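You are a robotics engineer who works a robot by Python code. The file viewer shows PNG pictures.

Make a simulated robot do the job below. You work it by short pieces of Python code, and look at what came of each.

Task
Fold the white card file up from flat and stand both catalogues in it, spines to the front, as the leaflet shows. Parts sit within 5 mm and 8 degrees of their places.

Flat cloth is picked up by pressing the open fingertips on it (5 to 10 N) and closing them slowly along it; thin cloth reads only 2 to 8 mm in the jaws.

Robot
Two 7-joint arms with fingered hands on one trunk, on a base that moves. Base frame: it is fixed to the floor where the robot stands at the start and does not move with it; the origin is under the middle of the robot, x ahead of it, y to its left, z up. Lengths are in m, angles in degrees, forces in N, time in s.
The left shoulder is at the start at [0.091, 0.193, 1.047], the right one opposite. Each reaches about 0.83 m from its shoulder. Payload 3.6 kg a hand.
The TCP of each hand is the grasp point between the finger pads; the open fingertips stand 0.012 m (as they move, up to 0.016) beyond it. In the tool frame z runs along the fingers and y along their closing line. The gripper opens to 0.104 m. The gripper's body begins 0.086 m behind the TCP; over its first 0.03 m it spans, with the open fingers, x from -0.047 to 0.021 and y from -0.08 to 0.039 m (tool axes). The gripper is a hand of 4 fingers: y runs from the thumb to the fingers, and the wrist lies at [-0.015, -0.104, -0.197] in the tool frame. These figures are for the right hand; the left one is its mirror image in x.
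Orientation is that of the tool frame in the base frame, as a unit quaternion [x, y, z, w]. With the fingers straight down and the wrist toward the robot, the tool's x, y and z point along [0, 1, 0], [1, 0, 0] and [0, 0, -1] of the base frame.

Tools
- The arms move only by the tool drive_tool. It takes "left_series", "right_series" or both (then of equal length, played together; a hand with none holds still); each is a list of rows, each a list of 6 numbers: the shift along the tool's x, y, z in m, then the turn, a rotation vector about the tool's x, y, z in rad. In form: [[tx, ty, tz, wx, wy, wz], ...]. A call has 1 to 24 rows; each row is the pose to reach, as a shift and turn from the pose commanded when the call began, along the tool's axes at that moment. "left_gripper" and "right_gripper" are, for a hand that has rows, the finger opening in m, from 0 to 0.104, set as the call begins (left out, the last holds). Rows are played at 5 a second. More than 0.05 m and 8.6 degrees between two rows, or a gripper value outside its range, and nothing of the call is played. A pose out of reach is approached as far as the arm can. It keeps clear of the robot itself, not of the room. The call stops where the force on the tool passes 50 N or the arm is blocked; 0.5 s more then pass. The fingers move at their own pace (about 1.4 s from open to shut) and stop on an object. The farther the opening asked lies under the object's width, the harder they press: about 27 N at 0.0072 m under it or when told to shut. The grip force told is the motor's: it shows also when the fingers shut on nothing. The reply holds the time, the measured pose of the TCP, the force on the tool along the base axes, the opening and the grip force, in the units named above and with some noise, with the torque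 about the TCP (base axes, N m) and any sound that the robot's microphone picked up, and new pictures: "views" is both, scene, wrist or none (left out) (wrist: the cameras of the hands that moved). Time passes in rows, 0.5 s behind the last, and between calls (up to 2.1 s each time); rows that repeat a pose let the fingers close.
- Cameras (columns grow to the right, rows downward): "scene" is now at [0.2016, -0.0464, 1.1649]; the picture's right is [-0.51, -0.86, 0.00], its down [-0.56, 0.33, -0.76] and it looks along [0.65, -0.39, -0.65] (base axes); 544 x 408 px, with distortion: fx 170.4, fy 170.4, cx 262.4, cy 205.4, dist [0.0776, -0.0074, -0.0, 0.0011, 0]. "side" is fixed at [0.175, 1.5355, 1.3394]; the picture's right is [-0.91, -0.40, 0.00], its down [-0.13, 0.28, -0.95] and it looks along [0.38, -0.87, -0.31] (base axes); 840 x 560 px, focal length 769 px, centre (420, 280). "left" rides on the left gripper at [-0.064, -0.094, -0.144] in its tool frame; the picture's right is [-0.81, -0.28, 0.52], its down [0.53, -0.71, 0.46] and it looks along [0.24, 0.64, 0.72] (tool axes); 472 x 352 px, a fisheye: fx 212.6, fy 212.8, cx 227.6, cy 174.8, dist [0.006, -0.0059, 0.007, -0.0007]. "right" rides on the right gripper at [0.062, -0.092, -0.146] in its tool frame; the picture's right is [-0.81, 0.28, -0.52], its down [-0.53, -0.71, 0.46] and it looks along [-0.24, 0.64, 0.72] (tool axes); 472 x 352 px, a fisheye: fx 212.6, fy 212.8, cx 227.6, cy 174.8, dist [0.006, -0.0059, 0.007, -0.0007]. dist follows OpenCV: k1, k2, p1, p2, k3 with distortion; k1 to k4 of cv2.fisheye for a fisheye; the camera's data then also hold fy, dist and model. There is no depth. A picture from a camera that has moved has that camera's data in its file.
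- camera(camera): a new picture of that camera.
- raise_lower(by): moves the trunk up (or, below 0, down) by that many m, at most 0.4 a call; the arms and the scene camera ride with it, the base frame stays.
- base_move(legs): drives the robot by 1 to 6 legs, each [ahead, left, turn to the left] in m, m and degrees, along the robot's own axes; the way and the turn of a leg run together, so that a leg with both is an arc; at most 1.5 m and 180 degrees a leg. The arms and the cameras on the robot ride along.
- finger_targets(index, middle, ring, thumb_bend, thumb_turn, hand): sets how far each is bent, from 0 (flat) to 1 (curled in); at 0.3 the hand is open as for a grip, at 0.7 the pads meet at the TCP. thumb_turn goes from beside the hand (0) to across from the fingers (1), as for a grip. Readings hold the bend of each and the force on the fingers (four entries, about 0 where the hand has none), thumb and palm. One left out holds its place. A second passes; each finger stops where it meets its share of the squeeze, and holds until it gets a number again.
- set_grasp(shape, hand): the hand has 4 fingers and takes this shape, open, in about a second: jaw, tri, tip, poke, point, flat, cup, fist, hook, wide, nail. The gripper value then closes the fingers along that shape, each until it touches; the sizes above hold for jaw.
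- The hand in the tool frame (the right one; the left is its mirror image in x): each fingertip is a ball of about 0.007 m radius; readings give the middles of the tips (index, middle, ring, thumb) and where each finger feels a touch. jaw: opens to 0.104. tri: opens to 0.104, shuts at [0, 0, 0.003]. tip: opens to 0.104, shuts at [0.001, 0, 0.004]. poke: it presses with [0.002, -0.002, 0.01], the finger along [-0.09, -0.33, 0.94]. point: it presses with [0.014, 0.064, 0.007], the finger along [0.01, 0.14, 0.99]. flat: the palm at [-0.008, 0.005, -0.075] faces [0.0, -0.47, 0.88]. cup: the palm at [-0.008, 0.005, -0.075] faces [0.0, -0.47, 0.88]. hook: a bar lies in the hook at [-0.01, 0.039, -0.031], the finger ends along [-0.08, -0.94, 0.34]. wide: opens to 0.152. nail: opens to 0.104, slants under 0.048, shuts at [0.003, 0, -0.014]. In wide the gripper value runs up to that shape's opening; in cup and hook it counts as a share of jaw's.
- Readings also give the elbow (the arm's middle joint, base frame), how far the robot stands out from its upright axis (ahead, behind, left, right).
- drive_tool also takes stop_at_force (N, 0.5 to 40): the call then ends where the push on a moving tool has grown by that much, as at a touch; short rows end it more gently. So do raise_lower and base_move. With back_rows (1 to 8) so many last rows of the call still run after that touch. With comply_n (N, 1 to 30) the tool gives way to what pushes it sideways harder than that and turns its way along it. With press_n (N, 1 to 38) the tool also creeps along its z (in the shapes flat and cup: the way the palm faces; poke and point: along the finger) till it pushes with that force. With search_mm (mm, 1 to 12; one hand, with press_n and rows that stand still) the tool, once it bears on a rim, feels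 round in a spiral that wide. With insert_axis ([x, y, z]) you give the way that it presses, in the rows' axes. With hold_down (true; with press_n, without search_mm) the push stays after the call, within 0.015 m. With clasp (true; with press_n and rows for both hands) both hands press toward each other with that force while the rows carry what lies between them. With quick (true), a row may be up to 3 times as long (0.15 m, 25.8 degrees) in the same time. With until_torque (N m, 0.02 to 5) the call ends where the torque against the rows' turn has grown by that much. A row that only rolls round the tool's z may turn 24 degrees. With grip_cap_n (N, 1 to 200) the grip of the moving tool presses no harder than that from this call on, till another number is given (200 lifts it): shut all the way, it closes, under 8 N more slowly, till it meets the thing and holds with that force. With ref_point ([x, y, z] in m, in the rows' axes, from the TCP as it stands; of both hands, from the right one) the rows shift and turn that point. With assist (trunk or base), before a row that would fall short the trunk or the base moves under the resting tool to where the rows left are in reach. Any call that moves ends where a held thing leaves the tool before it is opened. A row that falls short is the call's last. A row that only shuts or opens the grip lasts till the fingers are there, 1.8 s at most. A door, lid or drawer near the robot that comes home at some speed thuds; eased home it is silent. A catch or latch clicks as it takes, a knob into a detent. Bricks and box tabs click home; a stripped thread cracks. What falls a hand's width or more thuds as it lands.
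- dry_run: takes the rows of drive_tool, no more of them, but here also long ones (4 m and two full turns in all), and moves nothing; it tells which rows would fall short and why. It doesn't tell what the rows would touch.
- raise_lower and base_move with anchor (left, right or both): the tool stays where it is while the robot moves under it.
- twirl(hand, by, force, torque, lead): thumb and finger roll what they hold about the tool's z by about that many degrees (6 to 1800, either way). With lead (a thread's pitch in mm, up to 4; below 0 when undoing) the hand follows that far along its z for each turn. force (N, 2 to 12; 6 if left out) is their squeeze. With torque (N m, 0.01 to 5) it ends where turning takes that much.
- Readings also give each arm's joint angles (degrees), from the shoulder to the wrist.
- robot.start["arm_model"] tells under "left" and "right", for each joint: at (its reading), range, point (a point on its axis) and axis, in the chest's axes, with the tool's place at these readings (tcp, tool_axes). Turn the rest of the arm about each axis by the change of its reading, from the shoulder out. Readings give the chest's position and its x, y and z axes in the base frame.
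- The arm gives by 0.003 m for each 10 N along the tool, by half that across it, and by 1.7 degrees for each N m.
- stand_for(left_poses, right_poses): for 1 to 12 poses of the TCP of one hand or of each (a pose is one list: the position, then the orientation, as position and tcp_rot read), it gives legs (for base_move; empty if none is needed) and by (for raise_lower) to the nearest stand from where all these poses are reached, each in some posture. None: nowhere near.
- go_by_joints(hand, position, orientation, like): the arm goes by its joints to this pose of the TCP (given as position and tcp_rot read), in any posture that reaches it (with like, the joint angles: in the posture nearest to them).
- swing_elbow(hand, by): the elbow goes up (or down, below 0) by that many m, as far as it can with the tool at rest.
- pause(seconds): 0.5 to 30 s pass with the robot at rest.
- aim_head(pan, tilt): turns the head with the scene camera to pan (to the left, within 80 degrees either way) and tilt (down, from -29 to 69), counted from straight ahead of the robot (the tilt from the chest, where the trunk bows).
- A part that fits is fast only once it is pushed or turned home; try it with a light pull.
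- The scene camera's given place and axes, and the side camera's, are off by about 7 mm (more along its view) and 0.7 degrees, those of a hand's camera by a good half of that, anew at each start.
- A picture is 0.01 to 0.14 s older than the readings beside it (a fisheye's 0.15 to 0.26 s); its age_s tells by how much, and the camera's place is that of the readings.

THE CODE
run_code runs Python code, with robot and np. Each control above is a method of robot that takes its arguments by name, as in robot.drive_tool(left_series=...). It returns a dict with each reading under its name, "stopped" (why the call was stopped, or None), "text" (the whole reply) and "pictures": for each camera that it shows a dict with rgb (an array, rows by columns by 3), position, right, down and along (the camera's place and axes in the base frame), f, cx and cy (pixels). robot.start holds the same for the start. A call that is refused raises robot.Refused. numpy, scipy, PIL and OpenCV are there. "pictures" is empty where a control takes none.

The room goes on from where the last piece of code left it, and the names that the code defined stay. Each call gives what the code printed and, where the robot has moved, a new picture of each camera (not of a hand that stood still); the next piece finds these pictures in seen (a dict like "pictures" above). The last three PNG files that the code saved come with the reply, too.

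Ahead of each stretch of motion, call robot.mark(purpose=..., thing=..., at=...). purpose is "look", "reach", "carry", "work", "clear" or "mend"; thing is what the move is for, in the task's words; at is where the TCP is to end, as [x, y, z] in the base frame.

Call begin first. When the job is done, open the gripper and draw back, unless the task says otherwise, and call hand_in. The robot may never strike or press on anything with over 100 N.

Request:
begin()

```text
The code runs in /workdir/runs/start0.
time_s: 0.0
left_position: [0.5583, 0.0767, 1.0177]
left_tcp_rot: [0.707, 0.707, -0.001, 0.0]
left_ft_force: [0.6, -0.3, 0.2]
left_ft_torque: [-0.04, -0.01, -0.01]
left_finger_gap: 0.1034
left_gripper_force: 0.1
left_shape: jaw
left_bend: [0.3, 0.3, 0.3, 0.3, 0.97]
left_finger forces: [0.1, 0.0, 0.1, 0.0, 0.0, 0.1]
left_fingertips: [[-0.0057, 0.0586, 0.003], [0.0114, 0.0587, 0.0043], [0.028, 0.0598, 0.0007], [-0.0004, -0.0583, 0.0019]]
left_joint angles: [118.0, 24.6, -47.3, 105.0, 53.0, -115.2, 56.4]
left_elbow: [0.3852, 0.3015, 1.028]
right_position: [0.4336, -0.357, 1.0769]
right_tcp_rot: [0.707, 0.707, 0.0, 0.0]
right_ft_force: [-0.1, -0.5, -0.1]
right_ft_torque: [-0.01, 0.02, 0.0]
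right_finger_gap: 0.1035
right_gripper_force: 0.1
right_shape: jaw
right_bend: [0.3, 0.3, 0.3, 0.3, 0.97]
right_finger forces: [0.0, 0.1, 0.1, 0.1, 0.0, 0.0]
right_fingertips: [[0.0056, 0.0578, 0.0036], [-0.0109, 0.0587, 0.0039], [-0.0286, 0.0591, 0.0001], [0.0003, -0.0588, 0.0016]]
right_joint angles: [43.8, 103.7, 28.1, 114.6, 100.4, -83.9, 30.6]
right_elbow: [0.1041, -0.4941, 1.137]
trunk travel left (down, up): [-0.275, 0.261]
robot x, y, heading: [-0.0017, -0.0027, -0.2]
stands out: [0.634, 0.288, 0.376, 0.564]
chest position: [0.0753, 0.0003, 1.0583]
chest axes: [[0.8142, 0.0, -0.5806], [0.0, 1.0, 0.0], [0.5806, 0.0, 0.8142]]
head pan, tilt: [-30.8, 40.7]
at 0 s; pictures: scene, right, left, side
```

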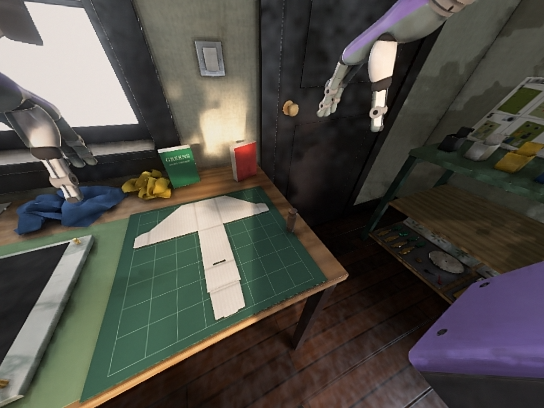

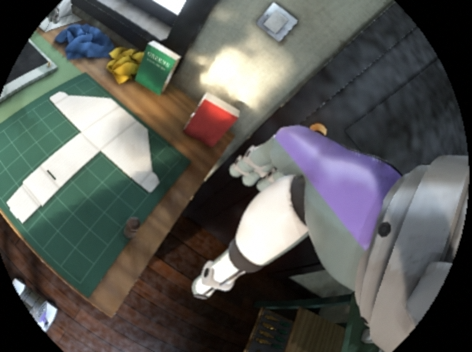

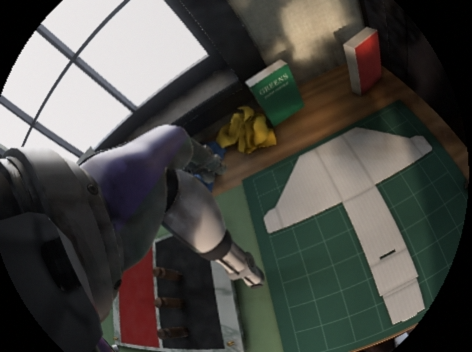

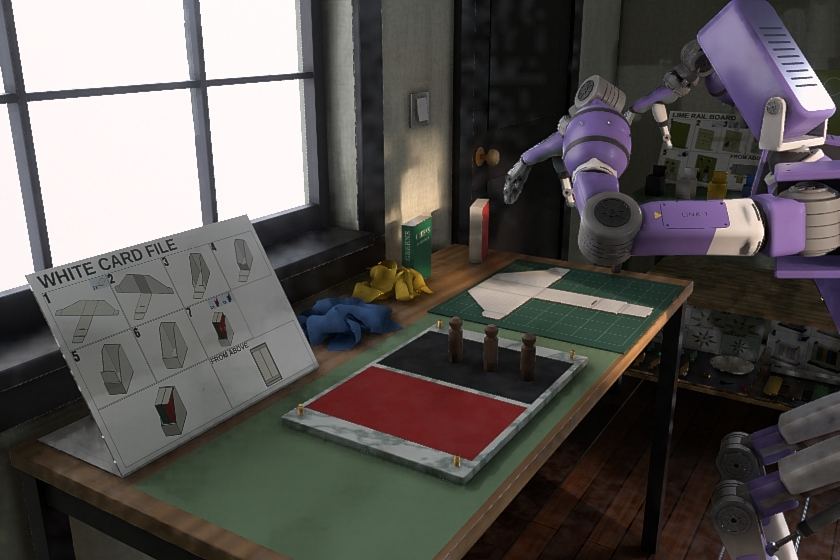

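```python
from PIL import Image
import cv2, os, json
print(os.getcwd(), os.listdir('.'))
print(robot.start.keys())
P0=robot.start['pictures']
for k,v in P0.items():
    print(k,{a:(b if a!='rgb' else b.shape) for a,b in v.items()})
def crop(p,box,s,name):
    im=Image.fromarray(p['rgb'] if isinstance(p,dict) else p).crop(box)
    im=im.resize((int(im.width*s),int(im.height*s)),Image.BICUBIC); im.save(name)
crop(P0['side'],(20,200,330,480),4,'leaf.png')
crop(P0['scene'],(100,120,360,360),4,'sc.png')
crop(P0['side'],(380,180,720,380),3.5,'sd.png')
print(robot.start['arm_model'])
print(robot.start['text'])
```

```text
/workdir/runs/start0 ['now.json', '.link', '.new', '.mark', '.shown', 'printed.txt', 'pics']
dict_keys(['stopped', 'text', 'time_s', 'left_position', 'left_tcp_rot', 'left_ft_force', 'left_ft_torque', 'left_finger_gap', 'left_gripper_force', 'left_shape', 'left_bend', 'left_finger forces', 'left_fingertips', 'left_joint angles', 'left_elbow', 'right_position', 'right_tcp_rot', 'right_ft_force', 'right_ft_torque', 'right_finger_gap', 'right_gripper_force', 'right_shape', 'right_bend', 'right_finger forces', 'right_fingertips', 'right_joint angles', 'right_elbow', 'trunk travel left (down, up)', 'robot x, y, heading', 'stands out', 'chest position', 'chest axes', 'head pan, tilt', 'pictures', 'arm_model'])
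scene {'position': array([ 0.2016, -0.0464,  1.1649]), 'right': array([-0.5117, -0.8592,  0.    ]), 'down': array([-0.5601,  0.3336, -0.7583]), 'along': array([ 0.6515, -0.388 , -0.6519]), 'f': 170.4, 'cx': 262.4, 'cy': 205.4, 'fy': 170.4, 'dist': array([ 0.0776, -0.0074, -0.    ,  0.0011,  0.    ]), 'model': 'radial', 'age_s': 0.051, 'rgb': (408, 544, 3)}
right {'position': array([ 0.3408, -0.2937,  1.223 ]), 'right': array([ 0.2754, -0.8099,  0.5178]), 'down': array([-0.7129, -0.5334, -0.4552]), 'along': array([ 0.6449, -0.2438, -0.7243]), 'f': 212.6, 'cx': 227.6, 'cy': 174.8, 'fy': 212.8, 'dist': array([ 0.006 , -0.0059,  0.007 , -0.0007]), 'model': 'fisheye', 'age_s': 0.201, 'rgb': (352, 472, 3)}
left {'position': array([0.4649, 0.0134, 1.1623]), 'right': array([-0.2745, -0.811 , -0.5167]), 'down': array([-0.714 ,  0.5318, -0.4555]), 'along': array([ 0.6441,  0.2439, -0.725 ]), 'f': 212.6, 'cx': 227.6, 'cy': 174.8, 'fy': 212.8, 'dist': array([ 0.006 , -0.0059,  0.007 , -0.0007]), 'model': 'fisheye', 'age_s': 0.196, 'rgb': (352, 472, 3)}
side {'position': array([0.175 , 1.5355, 1.3394]), 'right': array([-0.9148, -0.4039,  0.    ]), 'down': array([-0.1251,  0.2833, -0.9509]), 'along': array([ 0.3841, -0.8698, -0.3096]), 'f': 769.3, 'cx': 420.0, 'cy': 280.0, 'age_s': 0.077, 'rgb': (560, 840, 3)}
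{'left': {'at': [118.04, 24.61, -47.33, 105.01, 52.97, -115.17, 56.36], 'range': [[-66.0, 170.0], [-23.0, 147.0], [-147.0, 147.0], [2.0, 144.0], [-164.0, 164.0], [-115.0, 115.0], [-172.0, 172.0]], 'point': [[0.02, 0.1246, 0.0], [0.02, 0.1926, 0.0], [0.0951, 0.2316, 0.04], [0.2689, 0.303, 0.155], [0.2677, 0.2403, 0.2285], [0.2179, 0.0927, 0.3472], [0.2703, 0.0927, 0.3307]], 'axis': [[0.0, -1.0, 0.0], [-0.4701, 0.0, 0.8826], [-0.8024, -0.4164, -0.4274], [0.5948, -0.6162, -0.5162], [0.2546, 0.7535, -0.6061], [-0.2506, -0.554, -0.7939], [-0.9536, 0.0, 0.301]], 'slides': [False, False, False, False, False, False, False], 'tcp': [0.4174, 0.0777, 0.2472], 'tool_axes': [[0.0, 1.0, 0.0], [0.8143, 0.0001, 0.5804], [0.5804, 0.0, -0.8143]]}, 'right': {'at': [43.77, 103.72, 28.13, 114.61, 100.41, -83.87, 30.6], 'range': [[-66.0, 170.0], [-23.0, 147.0], [-147.0, 147.0], [2.0, 144.0], [-164.0, 164.0], [-115.0, 115.0], [-172.0, 172.0]], 'point': [[0.02, -0.1246, 0.0], [0.02, -0.1926, 0.0], [0.0046, -0.2835, 0.016], [-0.0219, -0.4925, 0.0809], [0.0108, -0.4702, 0.1691], [0.0811, -0.3711, 0.3226], [0.1336, -0.3711, 0.3061]], 'axis': [[0.0, -1.0, 0.0], [-0.7221, 0.0, -0.6918], [-0.1641, -0.9715, 0.1712], [-0.9331, 0.2091, 0.2925], [0.3592, 0.5062, 0.784], [0.153, -0.8607, 0.4856], [0.9537, -0.0001, -0.3007]], 'slides': [False, False, False, False, False, False, False], 'tcp': [0.2807, -0.3561, 0.2227], 'tool_axes': [[0.0, 1.0, -0.0001], [0.8141, 0.0, 0.5807], [0.5807, -0.0001, -0.8141]]}}
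time_s: 0.0
left_position: [0.5583, 0.0767, 1.0177]
left_tcp_rot: [0.707, 0.707, -0.001, 0.0]
left_ft_force: [0.6, -0.3, 0.2]
left_ft_torque: [-0.04, -0.01, -0.01]
left_finger_gap: 0.1034
left_gripper_force: 0.1
left_shape: jaw
left_bend: [0.3, 0.3, 0.3, 0.3, 0.97]
left_finger forces: [0.1, 0.0, 0.1, 0.0, 0.0, 0.1]
left_fingertips: [[-0.0057, 0.0586, 0.003], [0.0114, 0.0587, 0.0043], [0.028, 0.0598, 0.0007], [-0.0004, -0.0583, 0.0019]]
left_joint angles: [118.0, 24.6, -47.3, 105.0, 53.0, -115.2, 56.4]
left_elbow: [0.3852, 0.3015, 1.028]
right_position: [0.4336, -0.357, 1.0769]
right_tcp_rot: [0.707, 0.707, 0.0, 0.0]
right_ft_force: [-0.1, -0.5, -0.1]
right_ft_torque: [-0.01, 0.02, 0.0]
right_finger_gap: 0.1035
right_gripper_force: 0.1
right_shape: jaw
right_bend: [0.3, 0.3, 0.3, 0.3, 0.97]
right_finger forces: [0.0, 0.1, 0.1, 0.1, 0.0, 0.0]
right_fingertips: [[0.0056, 0.0578, 0.0036], [-0.0109, 0.0587, 0.0039], [-0.0286, 0.0591, 0.0001], [0.0003, -0.0588, 0.0016]]
right_joint angles: [43.8, 103.7, 28.1, 114.6, 100.4, -83.9, 30.6]
right_elbow: [0.1041, -0.4941, 1.137]
trunk travel left (down, up): [-0.275, 0.261]
robot x, y, heading: [-0.0017, -0.0027, -0.2]
stands out: [0.634, 0.288, 0.376, 0.564]
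chest position: [0.0753, 0.0003, 1.0583]
chest axes: [[0.8142, 0.0, -0.5806], [0.0, 1.0, 0.0], [0.5806, 0.0, 0.8142]]
head pan, tilt: [-30.8, 40.7]
at 0 s; pictures: leaf.png, sc.png, sd.png
```

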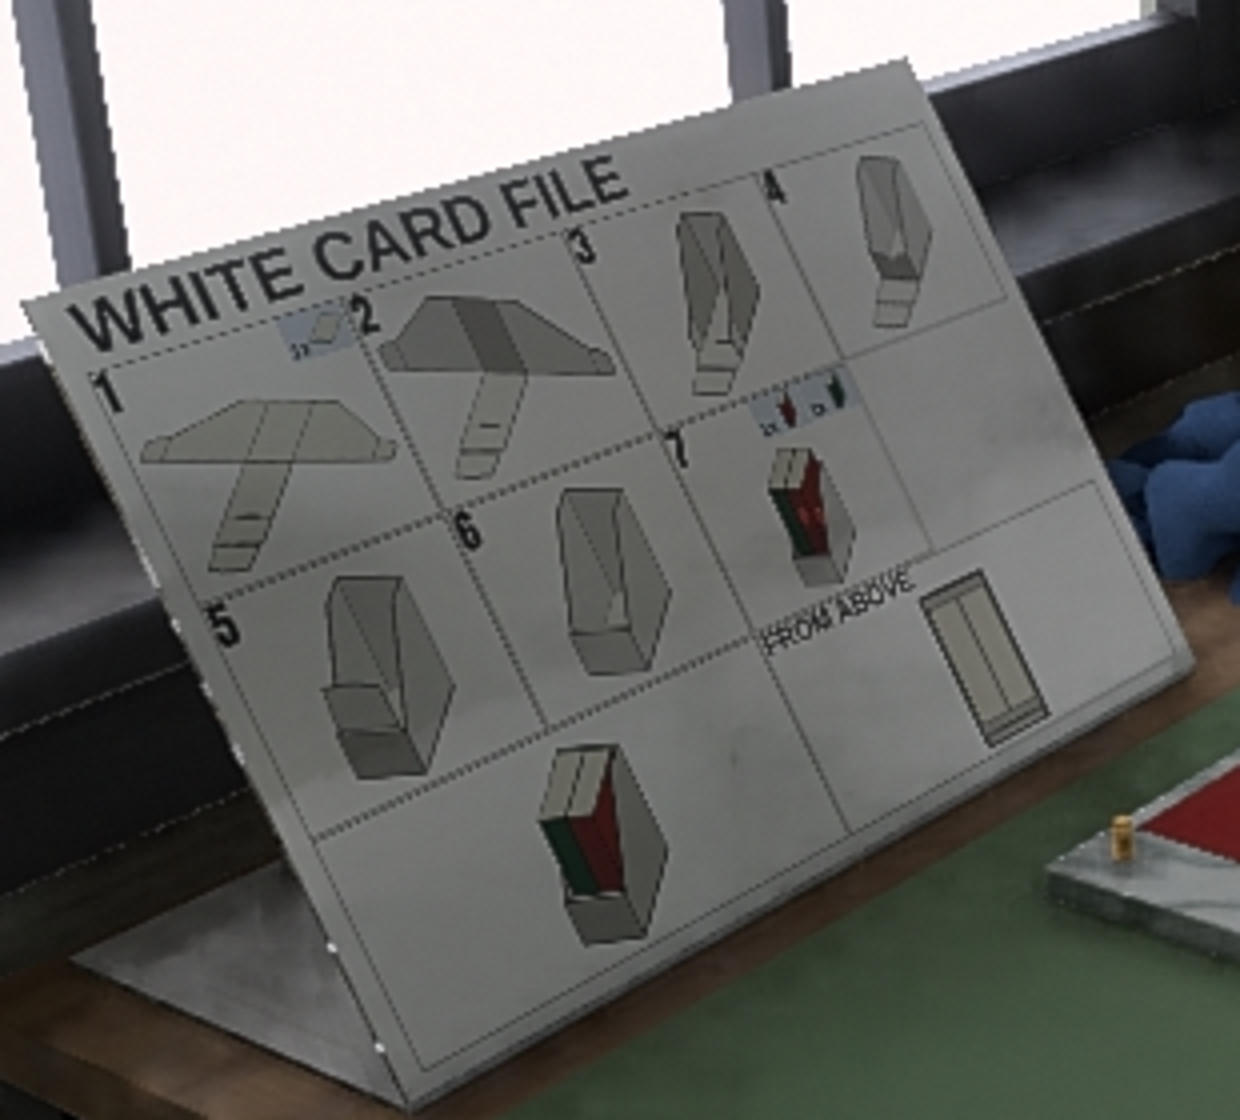

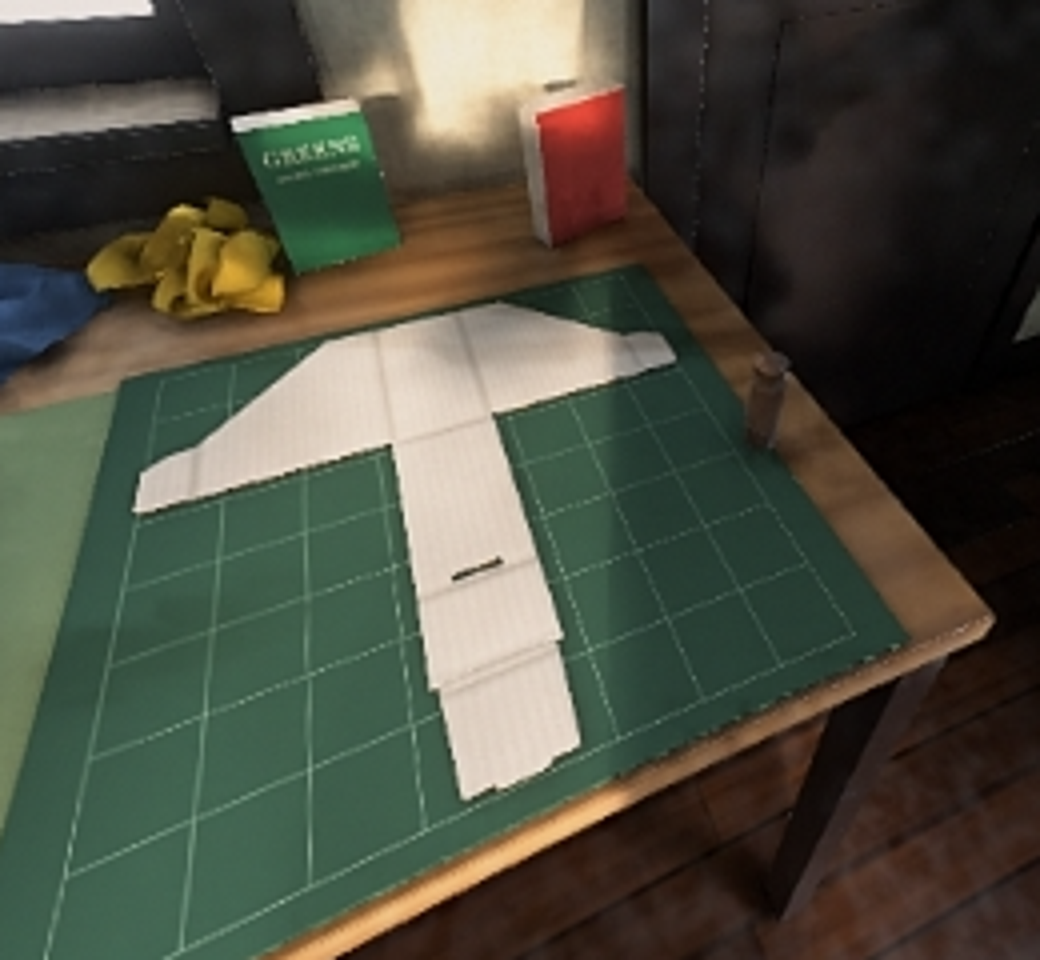

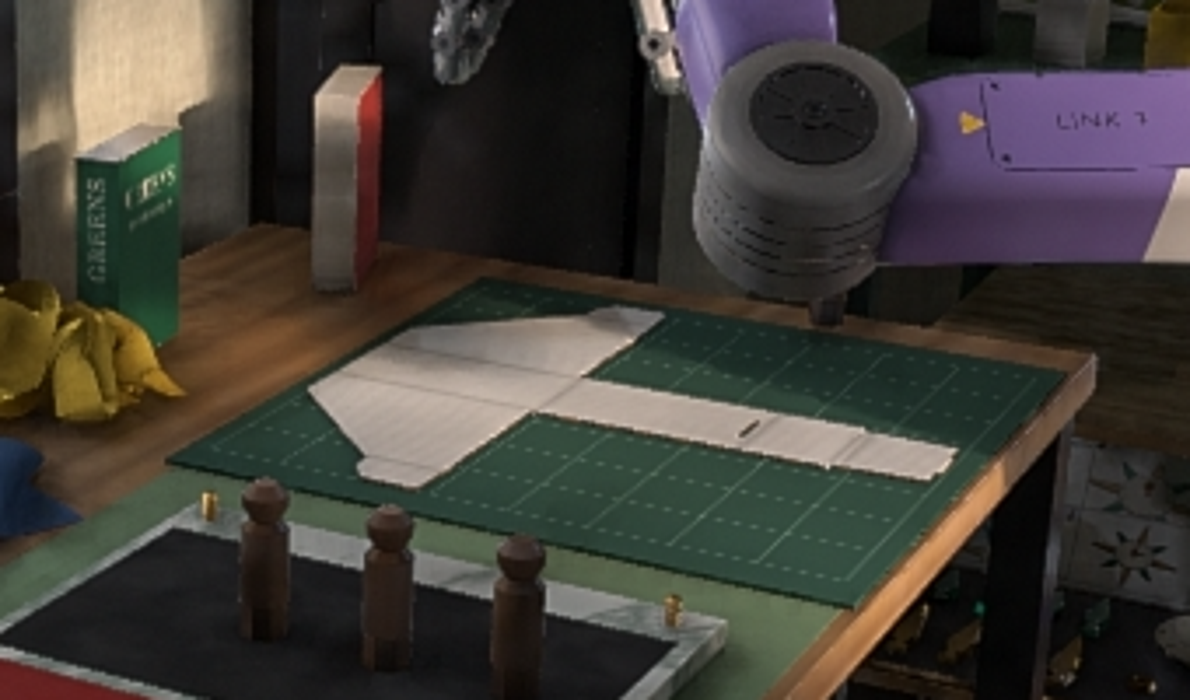

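```python
def avg(cam,n=8):
    ps=[robot.camera(camera=cam)['pictures'][cam] for i in range(n)]
    p=dict(ps[-1]); p['rgb']=np.clip(np.mean([q['rgb'].astype(float) for q in ps],0)+.5,0,255).astype(np.uint8)
    return p
S0=avg('side',12); C0=avg('scene',12); L0=avg('left',8); R0=avg('right',8)
src=np.float32([[20+22/4,200+300/4],[20+908/4,200+57/4],[20+1195/4,200+668/4],[20+412/4,200+1108/4]])-0.5
W,H=1800,1280
M=cv2.getPerspectiveTransform(src,np.float32([[0,0],[W,0],[W,H],[0,H]]))
im=cv2.warpPerspective(S0['rgb'],M,(W,H),flags=cv2.INTER_LANCZOS4)
im=np.clip((im.astype(float)-20)*2.0,0,255).astype(np.uint8)
Image.fromarray(im).save('leaf.png')
Image.fromarray(im[100:900,0:1000]).resize((1500,1200),Image.BICUBIC).save('leaf1.png')
Image.fromarray(im[100:1280,800:1800]).save('leaf2.png')
```

```text
at 0 s; pictures: leaf.png, leaf1.png, leaf2.png
```

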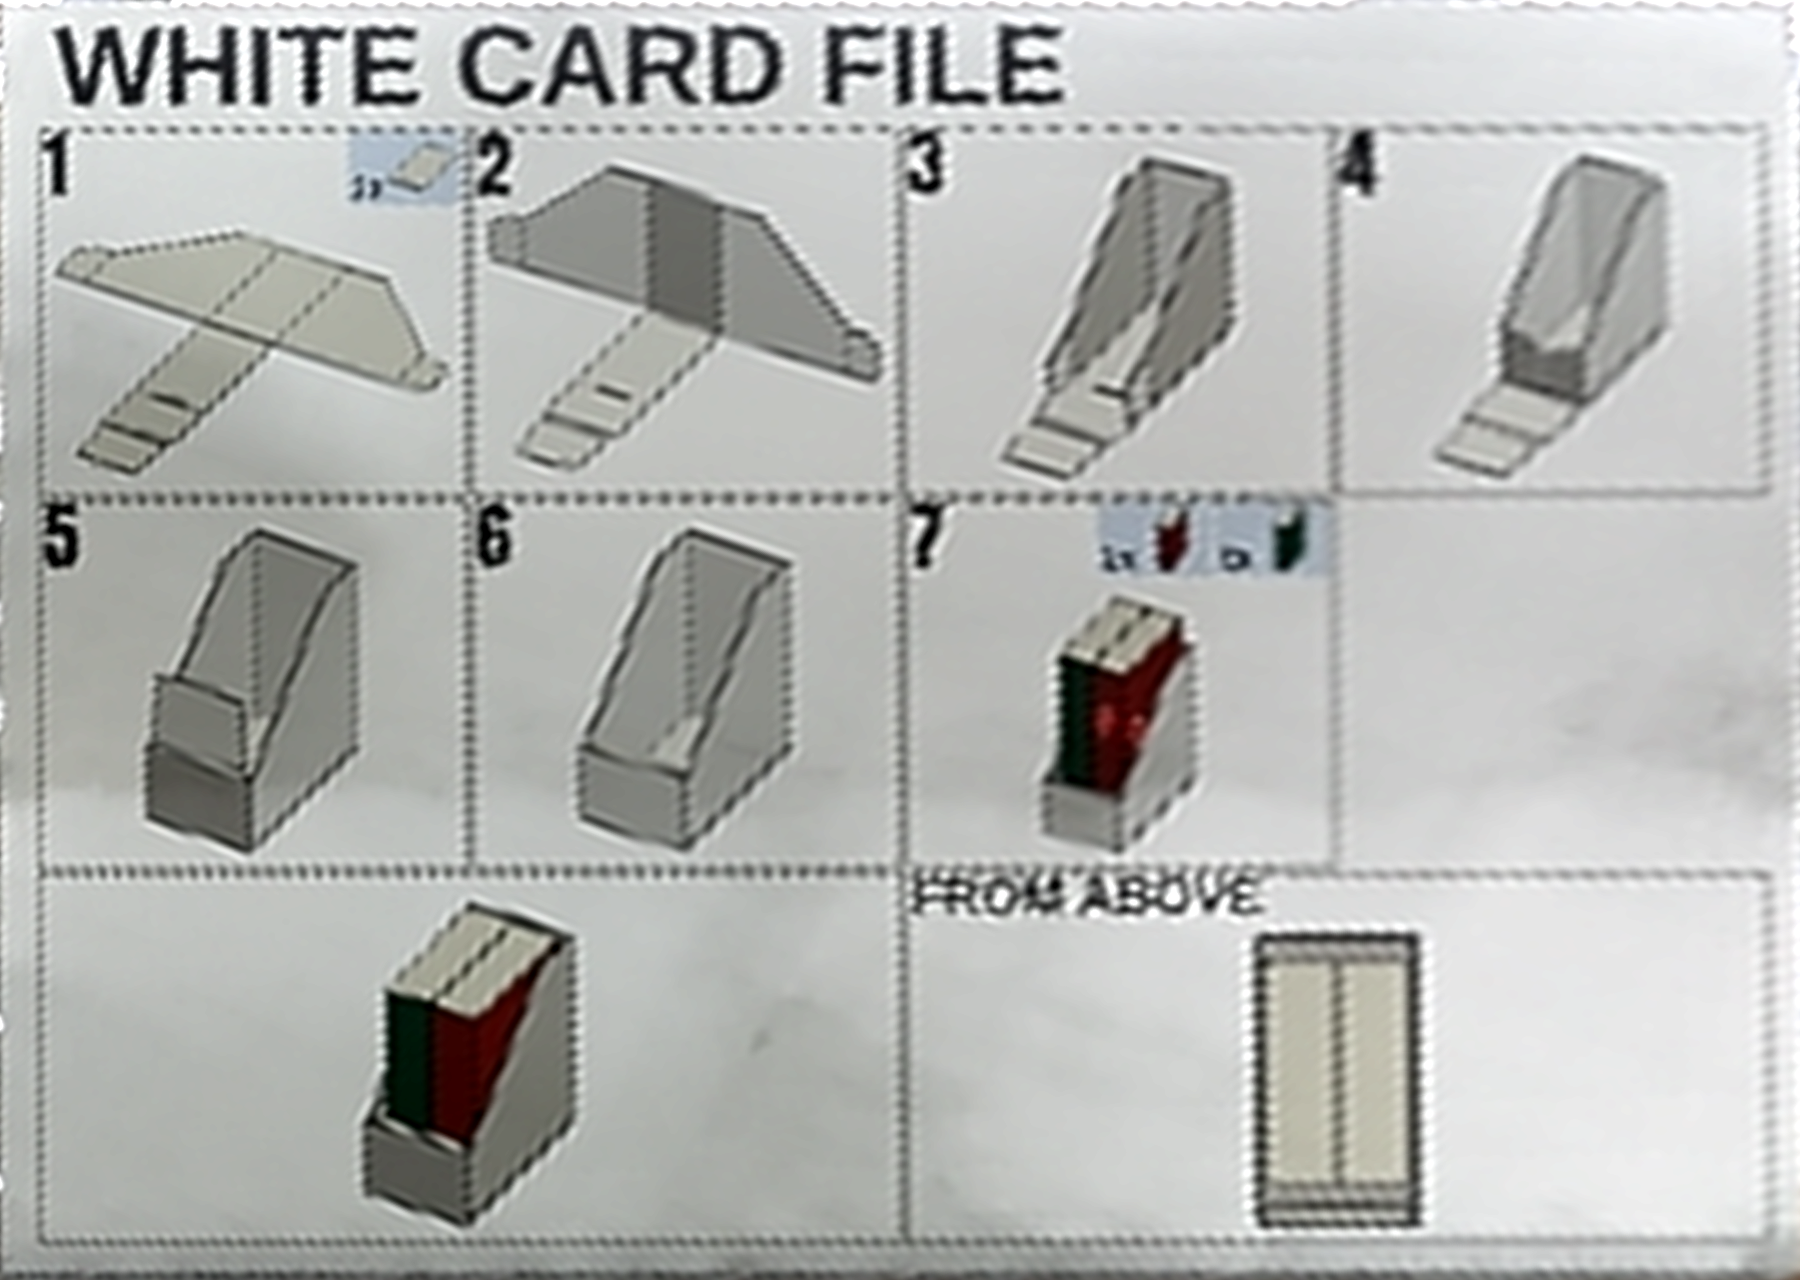

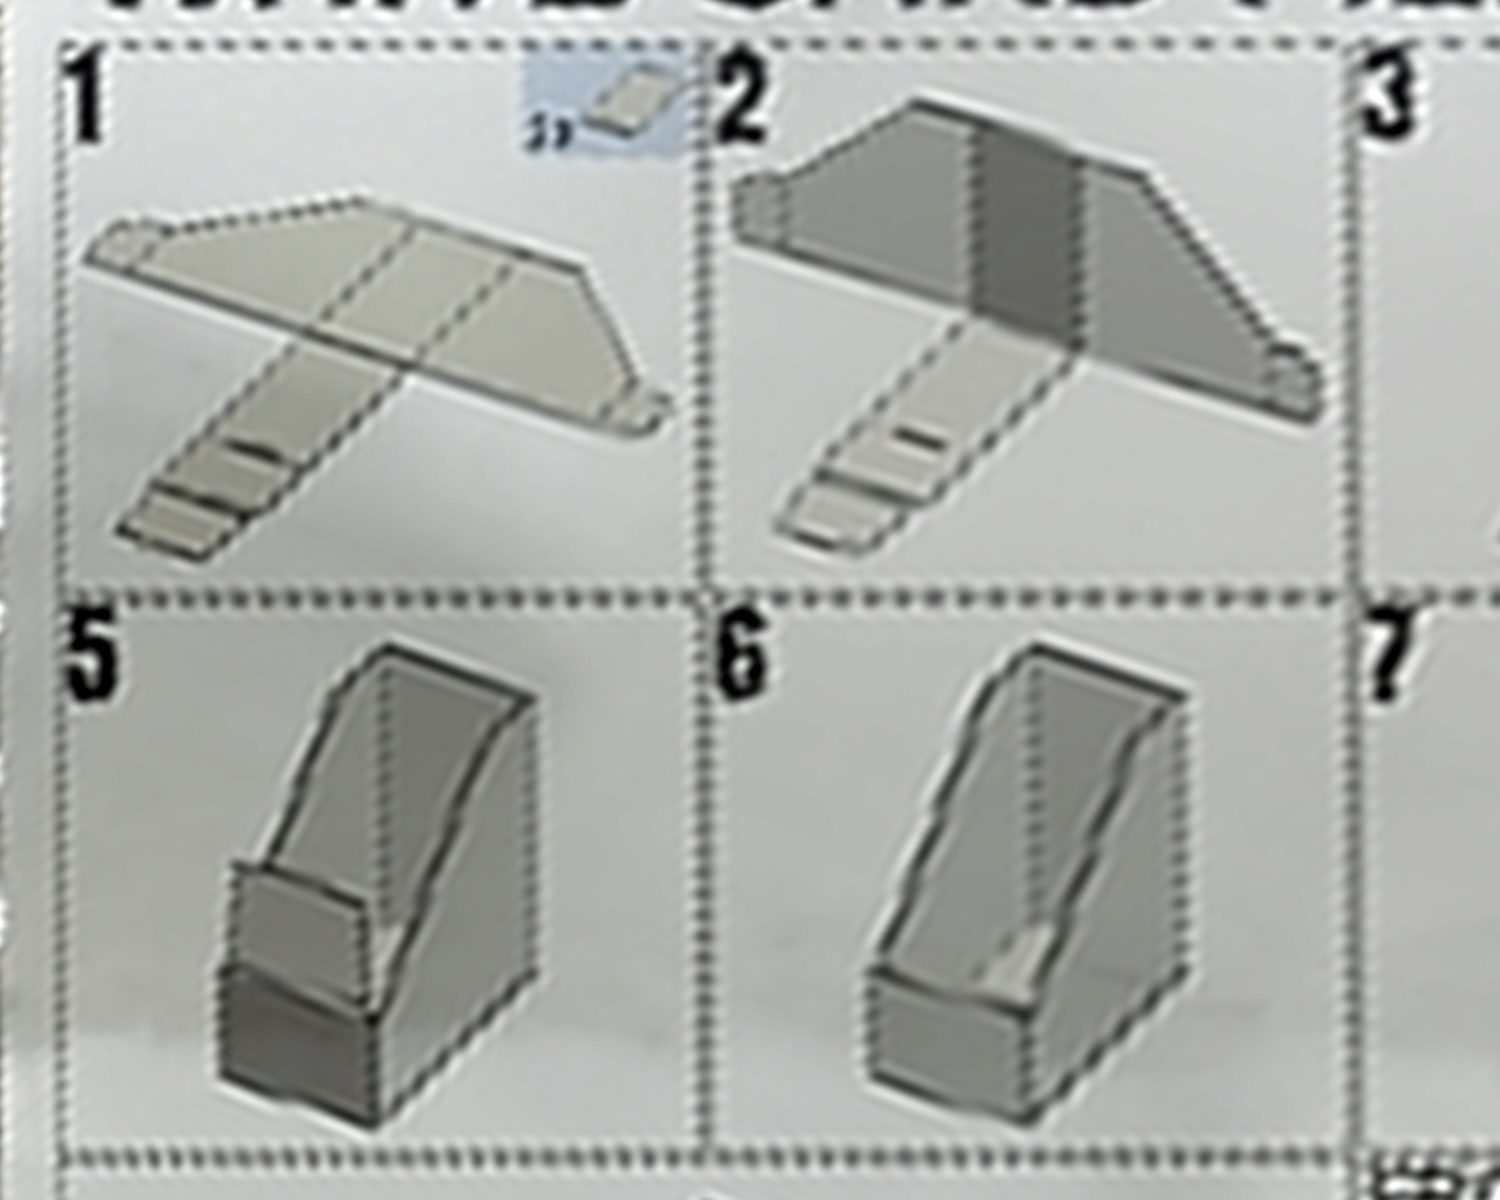

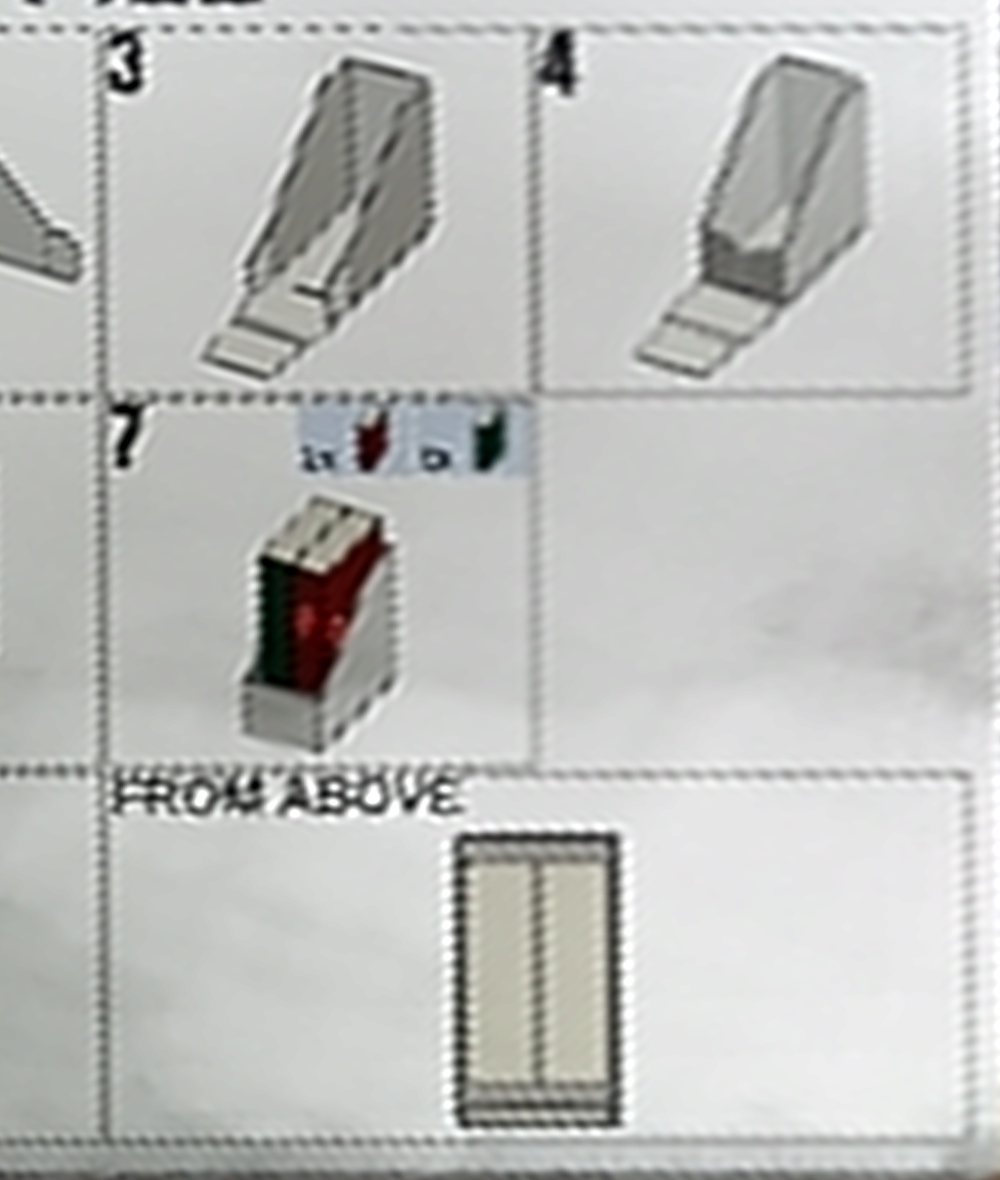

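```python
from scipy.spatial.transform import Rotation as Rot
from scipy.optimize import least_squares
def Rc(p): return np.array([p['right'],p['down'],p['along']])
def proj(p,X):
    X=np.atleast_2d(np.array(X,float)); c=(X-p['position'])@Rc(p).T
    m=p.get('model'); fy=p.get('fy',p['f'])
    if m=='fisheye':
        r=np.hypot(c[:,0],c[:,1]); th=np.arctan2(r,c[:,2]); k=p['dist']
        td=th*(1+k[0]*th**2+k[1]*th**4+k[2]*th**6+k[3]*th**8)
        x=c[:,0]/np.maximum(r,1e-9)*td; y=c[:,1]/np.maximum(r,1e-9)*td
    else:
        x=c[:,0]/c[:,2]; y=c[:,1]/c[:,2]
        if m=='radial':
            k1,k2,p1,p2,k3=p['dist']; r2=x*x+y*y; s=1+k1*r2+k2*r2**2+k3*r2**3
            x,y=x*s+2*p1*x*y+p2*(r2+2*x*x), y*s+p1*(r2+2*y*y)+2*p2*x*y
    return np.c_[p['f']*x+p['cx'],fy*y+p['cy']]
def ray(p,uv):
    uv=np.array(uv,float).reshape(-1,1,2); m=p.get('model')
    K=np.array([[p['f'],0,p['cx']],[0,p.get('fy',p['f']),p['cy']],[0,0,1]])
    if m=='fisheye':
        x=(uv[:,0,0]-p['cx'])/p['f']; y=(uv[:,0,1]-p['cy'])/p['fy']; td=np.hypot(x,y); th=td.copy(); k=p['dist']
        for i in range(20): th=td/(1+k[0]*th**2+k[1]*th**4+k[2]*th**6+k[3]*th**8)
        d=np.c_[x/np.maximum(td,1e-9)*np.sin(th),y/np.maximum(td,1e-9)*np.sin(th),np.cos(th)]
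    else:
        n=cv2.undistortPointsIter(uv,K,np.array(p['dist']) if m=='radial' else np.zeros(5),None,None,(3,100,1e-9))[:,0]
        d=np.c_[n,np.ones(len(n))]
    d=d@Rc(p); return d/np.linalg.norm(d,axis=1,keepdims=True)
def onz(p,uv,z):
    d=ray(p,uv); return p['position']+d*((z-p['position'][2])/d[:,2])[:,None]
def tri(obs):
    A=np.zeros((3,3));b=np.zeros(3)
    for p,uv in obs:
        d=ray(p,uv)[0]; Q=np.eye(3)-np.outer(d,d); A+=Q; b+=Q@p['position']
    X=np.linalg.solve(A,b); return X,[np.round(proj(p,X)[0]-uv,1) for p,uv in obs]
np.set_printoptions(precision=4,suppress=True,linewidth=150)
sc=lambda u,v:np.array([100+u/4-.5,120+v/4-.5]); sd=lambda u,v:np.array([380+u/3.5-.5,180+v/3.5-.5])
for n,a,b in [('slot',sc(477,569),sd(749,429)),('hingeL',sc(391,444),sd(533,411)),('hingeR',sc(495,414),sd(582,377)),('topL',sc(329,340),sd(307,389)),('earL',sc(135,513),sd(420,488)),('earR',sc(677,362),sd(665,315)),('frL',sc(463,800),sd(932,479)),('frR',sc(581,745),sd(957,450)),('matFL',sc(122,380),sd(166,461)),('matFR',sc(642,265),sd(480,279))]:
    print(n,*tri([(C0,a),(S0,b)]))
def ortho(p,z,x0=0.25,x1=0.85,y0=-0.42,y1=0.2,s=2000,grid=True):
    xs=np.arange(x1,x0,-1/s); ys=np.arange(y1,y0,-1/s)
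    X,Y=np.meshgrid(xs,ys,indexing='ij'); uv=proj(p,np.c_[X.ravel(),Y.ravel(),np.full(X.size,z)])
    im=cv2.remap(p['rgb'],uv[:,0].reshape(X.shape).astype(np.float32),uv[:,1].reshape(X.shape).astype(np.float32),cv2.INTER_CUBIC)
    if grid:
        for x in np.arange(np.ceil(x0*20)/20,x1,0.05):
            r=int(round((x1-x)*s)); cv2.line(im,(0,r),(15,r),(255,255,0),1); cv2.putText(im,'%.2f'%x,(16,r+4),0,.45,(255,255,0),1)
        for y in np.arange(np.ceil(y0*20)/20,y1,0.05):
            c=int(round((y1-y)*s)); cv2.line(im,(c,0),(c,15),(255,255,0),1); cv2.putText(im,'%.2f'%y,(c-15,28),0,.45,(255,255,0),1)
    return im
crop(L0,(230,10,472,352),4,'l.png'); crop(R0,(0,10,260,270),4,'r.png')
```

```text
slot [ 0.4674 -0.0736  0.7692] [array([-0.3, -0.8]), array([0.8, 0.6])]
hingeL [ 0.6018 -0.0541  0.7682] [array([-0.2, -0.6]), array([0.5, 0.7])]
hingeR [ 0.5905 -0.1321  0.7687] [array([-0.2, -0.6]), array([0.5, 0.7])]
topL [ 0.7513 -0.0398  0.7675] [array([-0.1, -0.3]), array([0.2, 0.4])]
earL [0.6263 0.1048 0.7685] [array([-0.1, -0.2]), array([0.1, 0.2])]
earR [ 0.5714 -0.291   0.7677] [array([-0.3, -1. ]), array([1. , 1.1])]
frL [ 0.3498 -0.0265  0.771 ] [array([-0.2, -0.6]), array([0.4, 0.2])]
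frR [ 0.3424 -0.0862  0.77  ] [array([-0.4, -1.1]), array([0.9, 0.4])]
matFL [0.7871 0.1117 0.7636] [array([-0.1, -0.2]), array([0.1, 0.3])]
matFR [ 0.7252 -0.3454  0.761 ] [array([-0.2, -0.9]), array([0.7, 1.2])]
at 0 s; pictures: l.png, r.png
```

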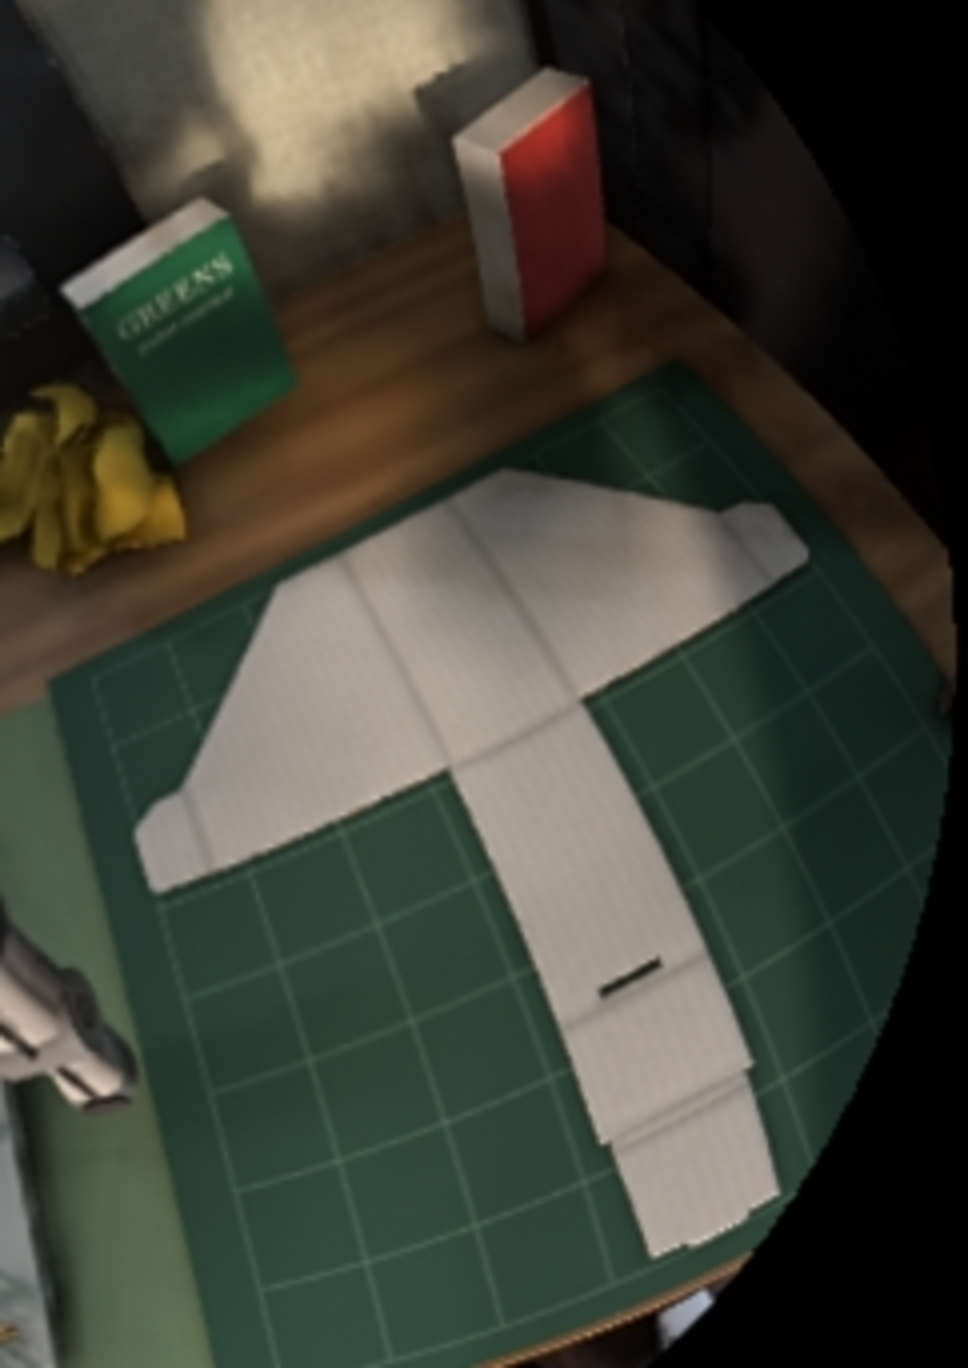

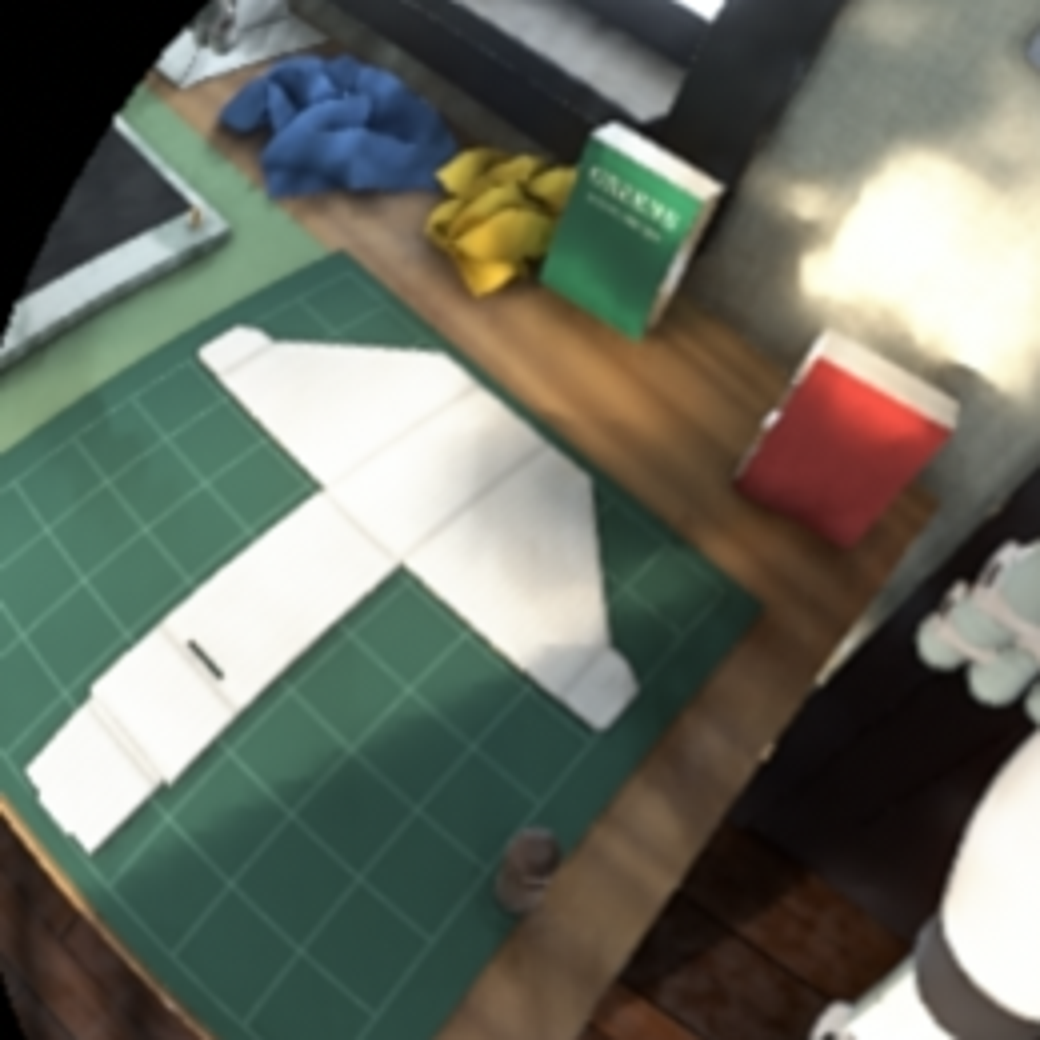

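```python
lf=lambda u,v:np.array([230+u/4-.5,10+v/4-.5]); rt=lambda u,v:np.array([u/4-.5,10+v/4-.5])
cams={'C':C0,'S':S0,'L':L0,'R':R0}
obs={
'slot':dict(C=sc(477,569),S=sd(749,429),L=lf(630,978),R=rt(206,660)),
'hingeL':dict(C=sc(391,444),S=sd(533,411),L=lf(449,769),R=rt(324,488)),
'hingeR':dict(C=sc(495,414),S=sd(582,377),L=lf(582,699),R=rt(402,565)),
'topL':dict(C=sc(329,340),S=sd(307,389),L=lf(279,583),R=rt(445,353)),
'topR':dict(C=sc(503,303),L=lf(507,467),R=rt(589,478)),
'earL':dict(C=sc(135,513),S=sd(420,488),L=lf(154,894),R=rt(198,353)),
'earR':dict(C=sc(677,362),S=sd(665,315),L=lf(810,556),R=rt(600,732)),
'frL':dict(C=sc(463,800),S=sd(932,479),L=lf(652,1259),R=rt(26,769)),
'frR':dict(C=sc(581,745),S=sd(957,450),L=lf(780,1193),R=rt(90,854)),
'stepL':dict(C=sc(430,690),S=sd(828,467),L=lf(599,1145),R=rt(91,692)),
'stepR':dict(C=sc(564,638),L=lf(753,1066),R=rt(169,785)),
'matFL':dict(C=sc(122,380),S=sd(166,461),L=lf(49,681),R=rt(341,251)),
'matFR':dict(C=sc(642,265),S=sd(480,279),L=lf(679,359),R=rt(764,604)),
'gTLf':dict(C=sc(236,132),S=sd(114,164),L=lf(81,309),R=rt(592,137)),
'gTRf':dict(C=sc(361,110),S=sd(181,128),L=lf(228,214),R=rt(706,202)),
'gTLb':dict(C=sc(231,118),S=sd(77,157),L=lf(61,288),R=rt(614,122)),
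'gTRb':dict(C=sc(355,99),S=sd(147,124),L=lf(204,198),R=rt(724,186)),
'gBRf':dict(C=sc(401,244),S=sd(178,334),L=lf(298,382),R=rt(638,340)),
'gBLf':dict(C=sc(297,273),L=lf(177,466),R=rt(540,281)),
'rTLf':dict(C=sc(536,113),S=sd(357,96),L=lf(499,154),R=rt(821,357)),
'rTRf':dict(C=sc(624,88),S=sd(382,68),L=lf(590,80),R=rt(950,431)),
'rTLb':dict(C=sc(520,104),S=sd(315,94),L=lf(454,139),R=rt(828,331)),
'rTRb':dict(S=sd(342,65),L=lf(550,68),R=rt(960,405)),
'rBLf':dict(C=sc(553,247),S=sd(355,291),L=lf(523,340),R=rt(738,486)),
'rBRf':dict(C=sc(627,217),L=lf(607,259),R=rt(846,549)),
}
def adj(p,d):
    q=dict(p); R=Rot.from_rotvec(d[3:6]).as_matrix(); q['position']=p['position']+d[:3]
    for k in('right','down','along'): q[k]=R@p[k]
    return q
names=list(obs); X0=np.array([tri([(cams[c],uv) for c,uv in obs[n].items()])[0] for n in names])
ck=list(cams); sig={'C':(.005,.007),'S':(.005,.007),'L':(.003,.004),'R':(.003,.004)}
card=names[:11]
def res(v):
    r=[]; cc={c:adj(cams[c],v[6*i:6*i+6]) for i,c in enumerate(ck)}; X=v[24:].reshape(-1,3)
    for i,c in enumerate(ck): r+=list(v[6*i:6*i+3]/sig[c][0])+list(v[6*i+3:6*i+6]/sig[c][1])
    for n,x in zip(names,X):
        for c,uv in obs[n].items(): r+=list((proj(cc[c],x)[0]-uv)/0.4)
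    r+=list((X[:11,2]-X[:11,2].mean())/0.0005)
    return np.array(r)
o=least_squares(res,np.r_[np.zeros(24),X0.ravel()],loss='soft_l1')
D0={c:o.x[6*i:6*i+6] for i,c in enumerate(ck)}; print(D0,o.cost)
PT=dict(zip(names,o.x[24:].reshape(-1,3)))
for n in names: print(n,PT[n])
CA={c:adj(cams[c],D0[c]) for c in ck}
zc=np.mean([PT[n][2] for n in card]); print(zc)
for c in 'LRC': Image.fromarray(ortho(CA[c],zc)).save('o%s.png'%c)
```

```text
{'C': array([ 0.0011,  0.002 , -0.0027, -0.002 ,  0.0029,  0.0108]), 'S': array([ 0.0001,  0.0005,  0.0002,  0.0043,  0.    , -0.0017]), 'L': array([-0.0047, -0.0003,  0.0059, -0.0013,  0.0018, -0.0053]), 'R': array([ 0.003 , -0.0005, -0.0024, -0.0038,  0.0012,  0.001 ])} 43.158000710474994
slot [ 0.4657 -0.0696  0.7642]
hingeL [ 0.5991 -0.0488  0.7642]
hingeR [ 0.5882 -0.1258  0.7643]
topL [ 0.7472 -0.0319  0.7643]
topR [ 0.7249 -0.1835  0.7643]
earL [0.6234 0.1104 0.7642]
earR [ 0.5698 -0.2849  0.764 ]
frL [ 0.3495 -0.0234  0.7645]
frR [ 0.3414 -0.084   0.7641]
stepL [ 0.4087 -0.0236  0.7639]
stepR [ 0.3977 -0.0989  0.7641]
matFL [0.7826 0.1182 0.7598]
matFR [ 0.7207 -0.3343  0.7591]
gTLf [ 0.8817 -0.0257  0.903 ]
gTRf [ 0.8789 -0.13    0.9049]
gTLb [ 0.9088 -0.0254  0.9059]
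gTRb [ 0.9045 -0.129   0.9068]
gBRf [ 0.8808 -0.1292  0.7588]
gBLf [ 0.8791 -0.0258  0.7579]
rTLf [ 0.7993 -0.2697  0.9037]
rTRf [ 0.8138 -0.3681  0.9048]
rTLb [ 0.829  -0.2629  0.904 ]
rTRb [ 0.8454 -0.3661  0.9048]
rBLf [ 0.8011 -0.2692  0.7585]
rBRf [ 0.8133 -0.3675  0.7605]
0.7641810745048584
at 0 s; pictures: oL.png, oR.png, oC.png
```

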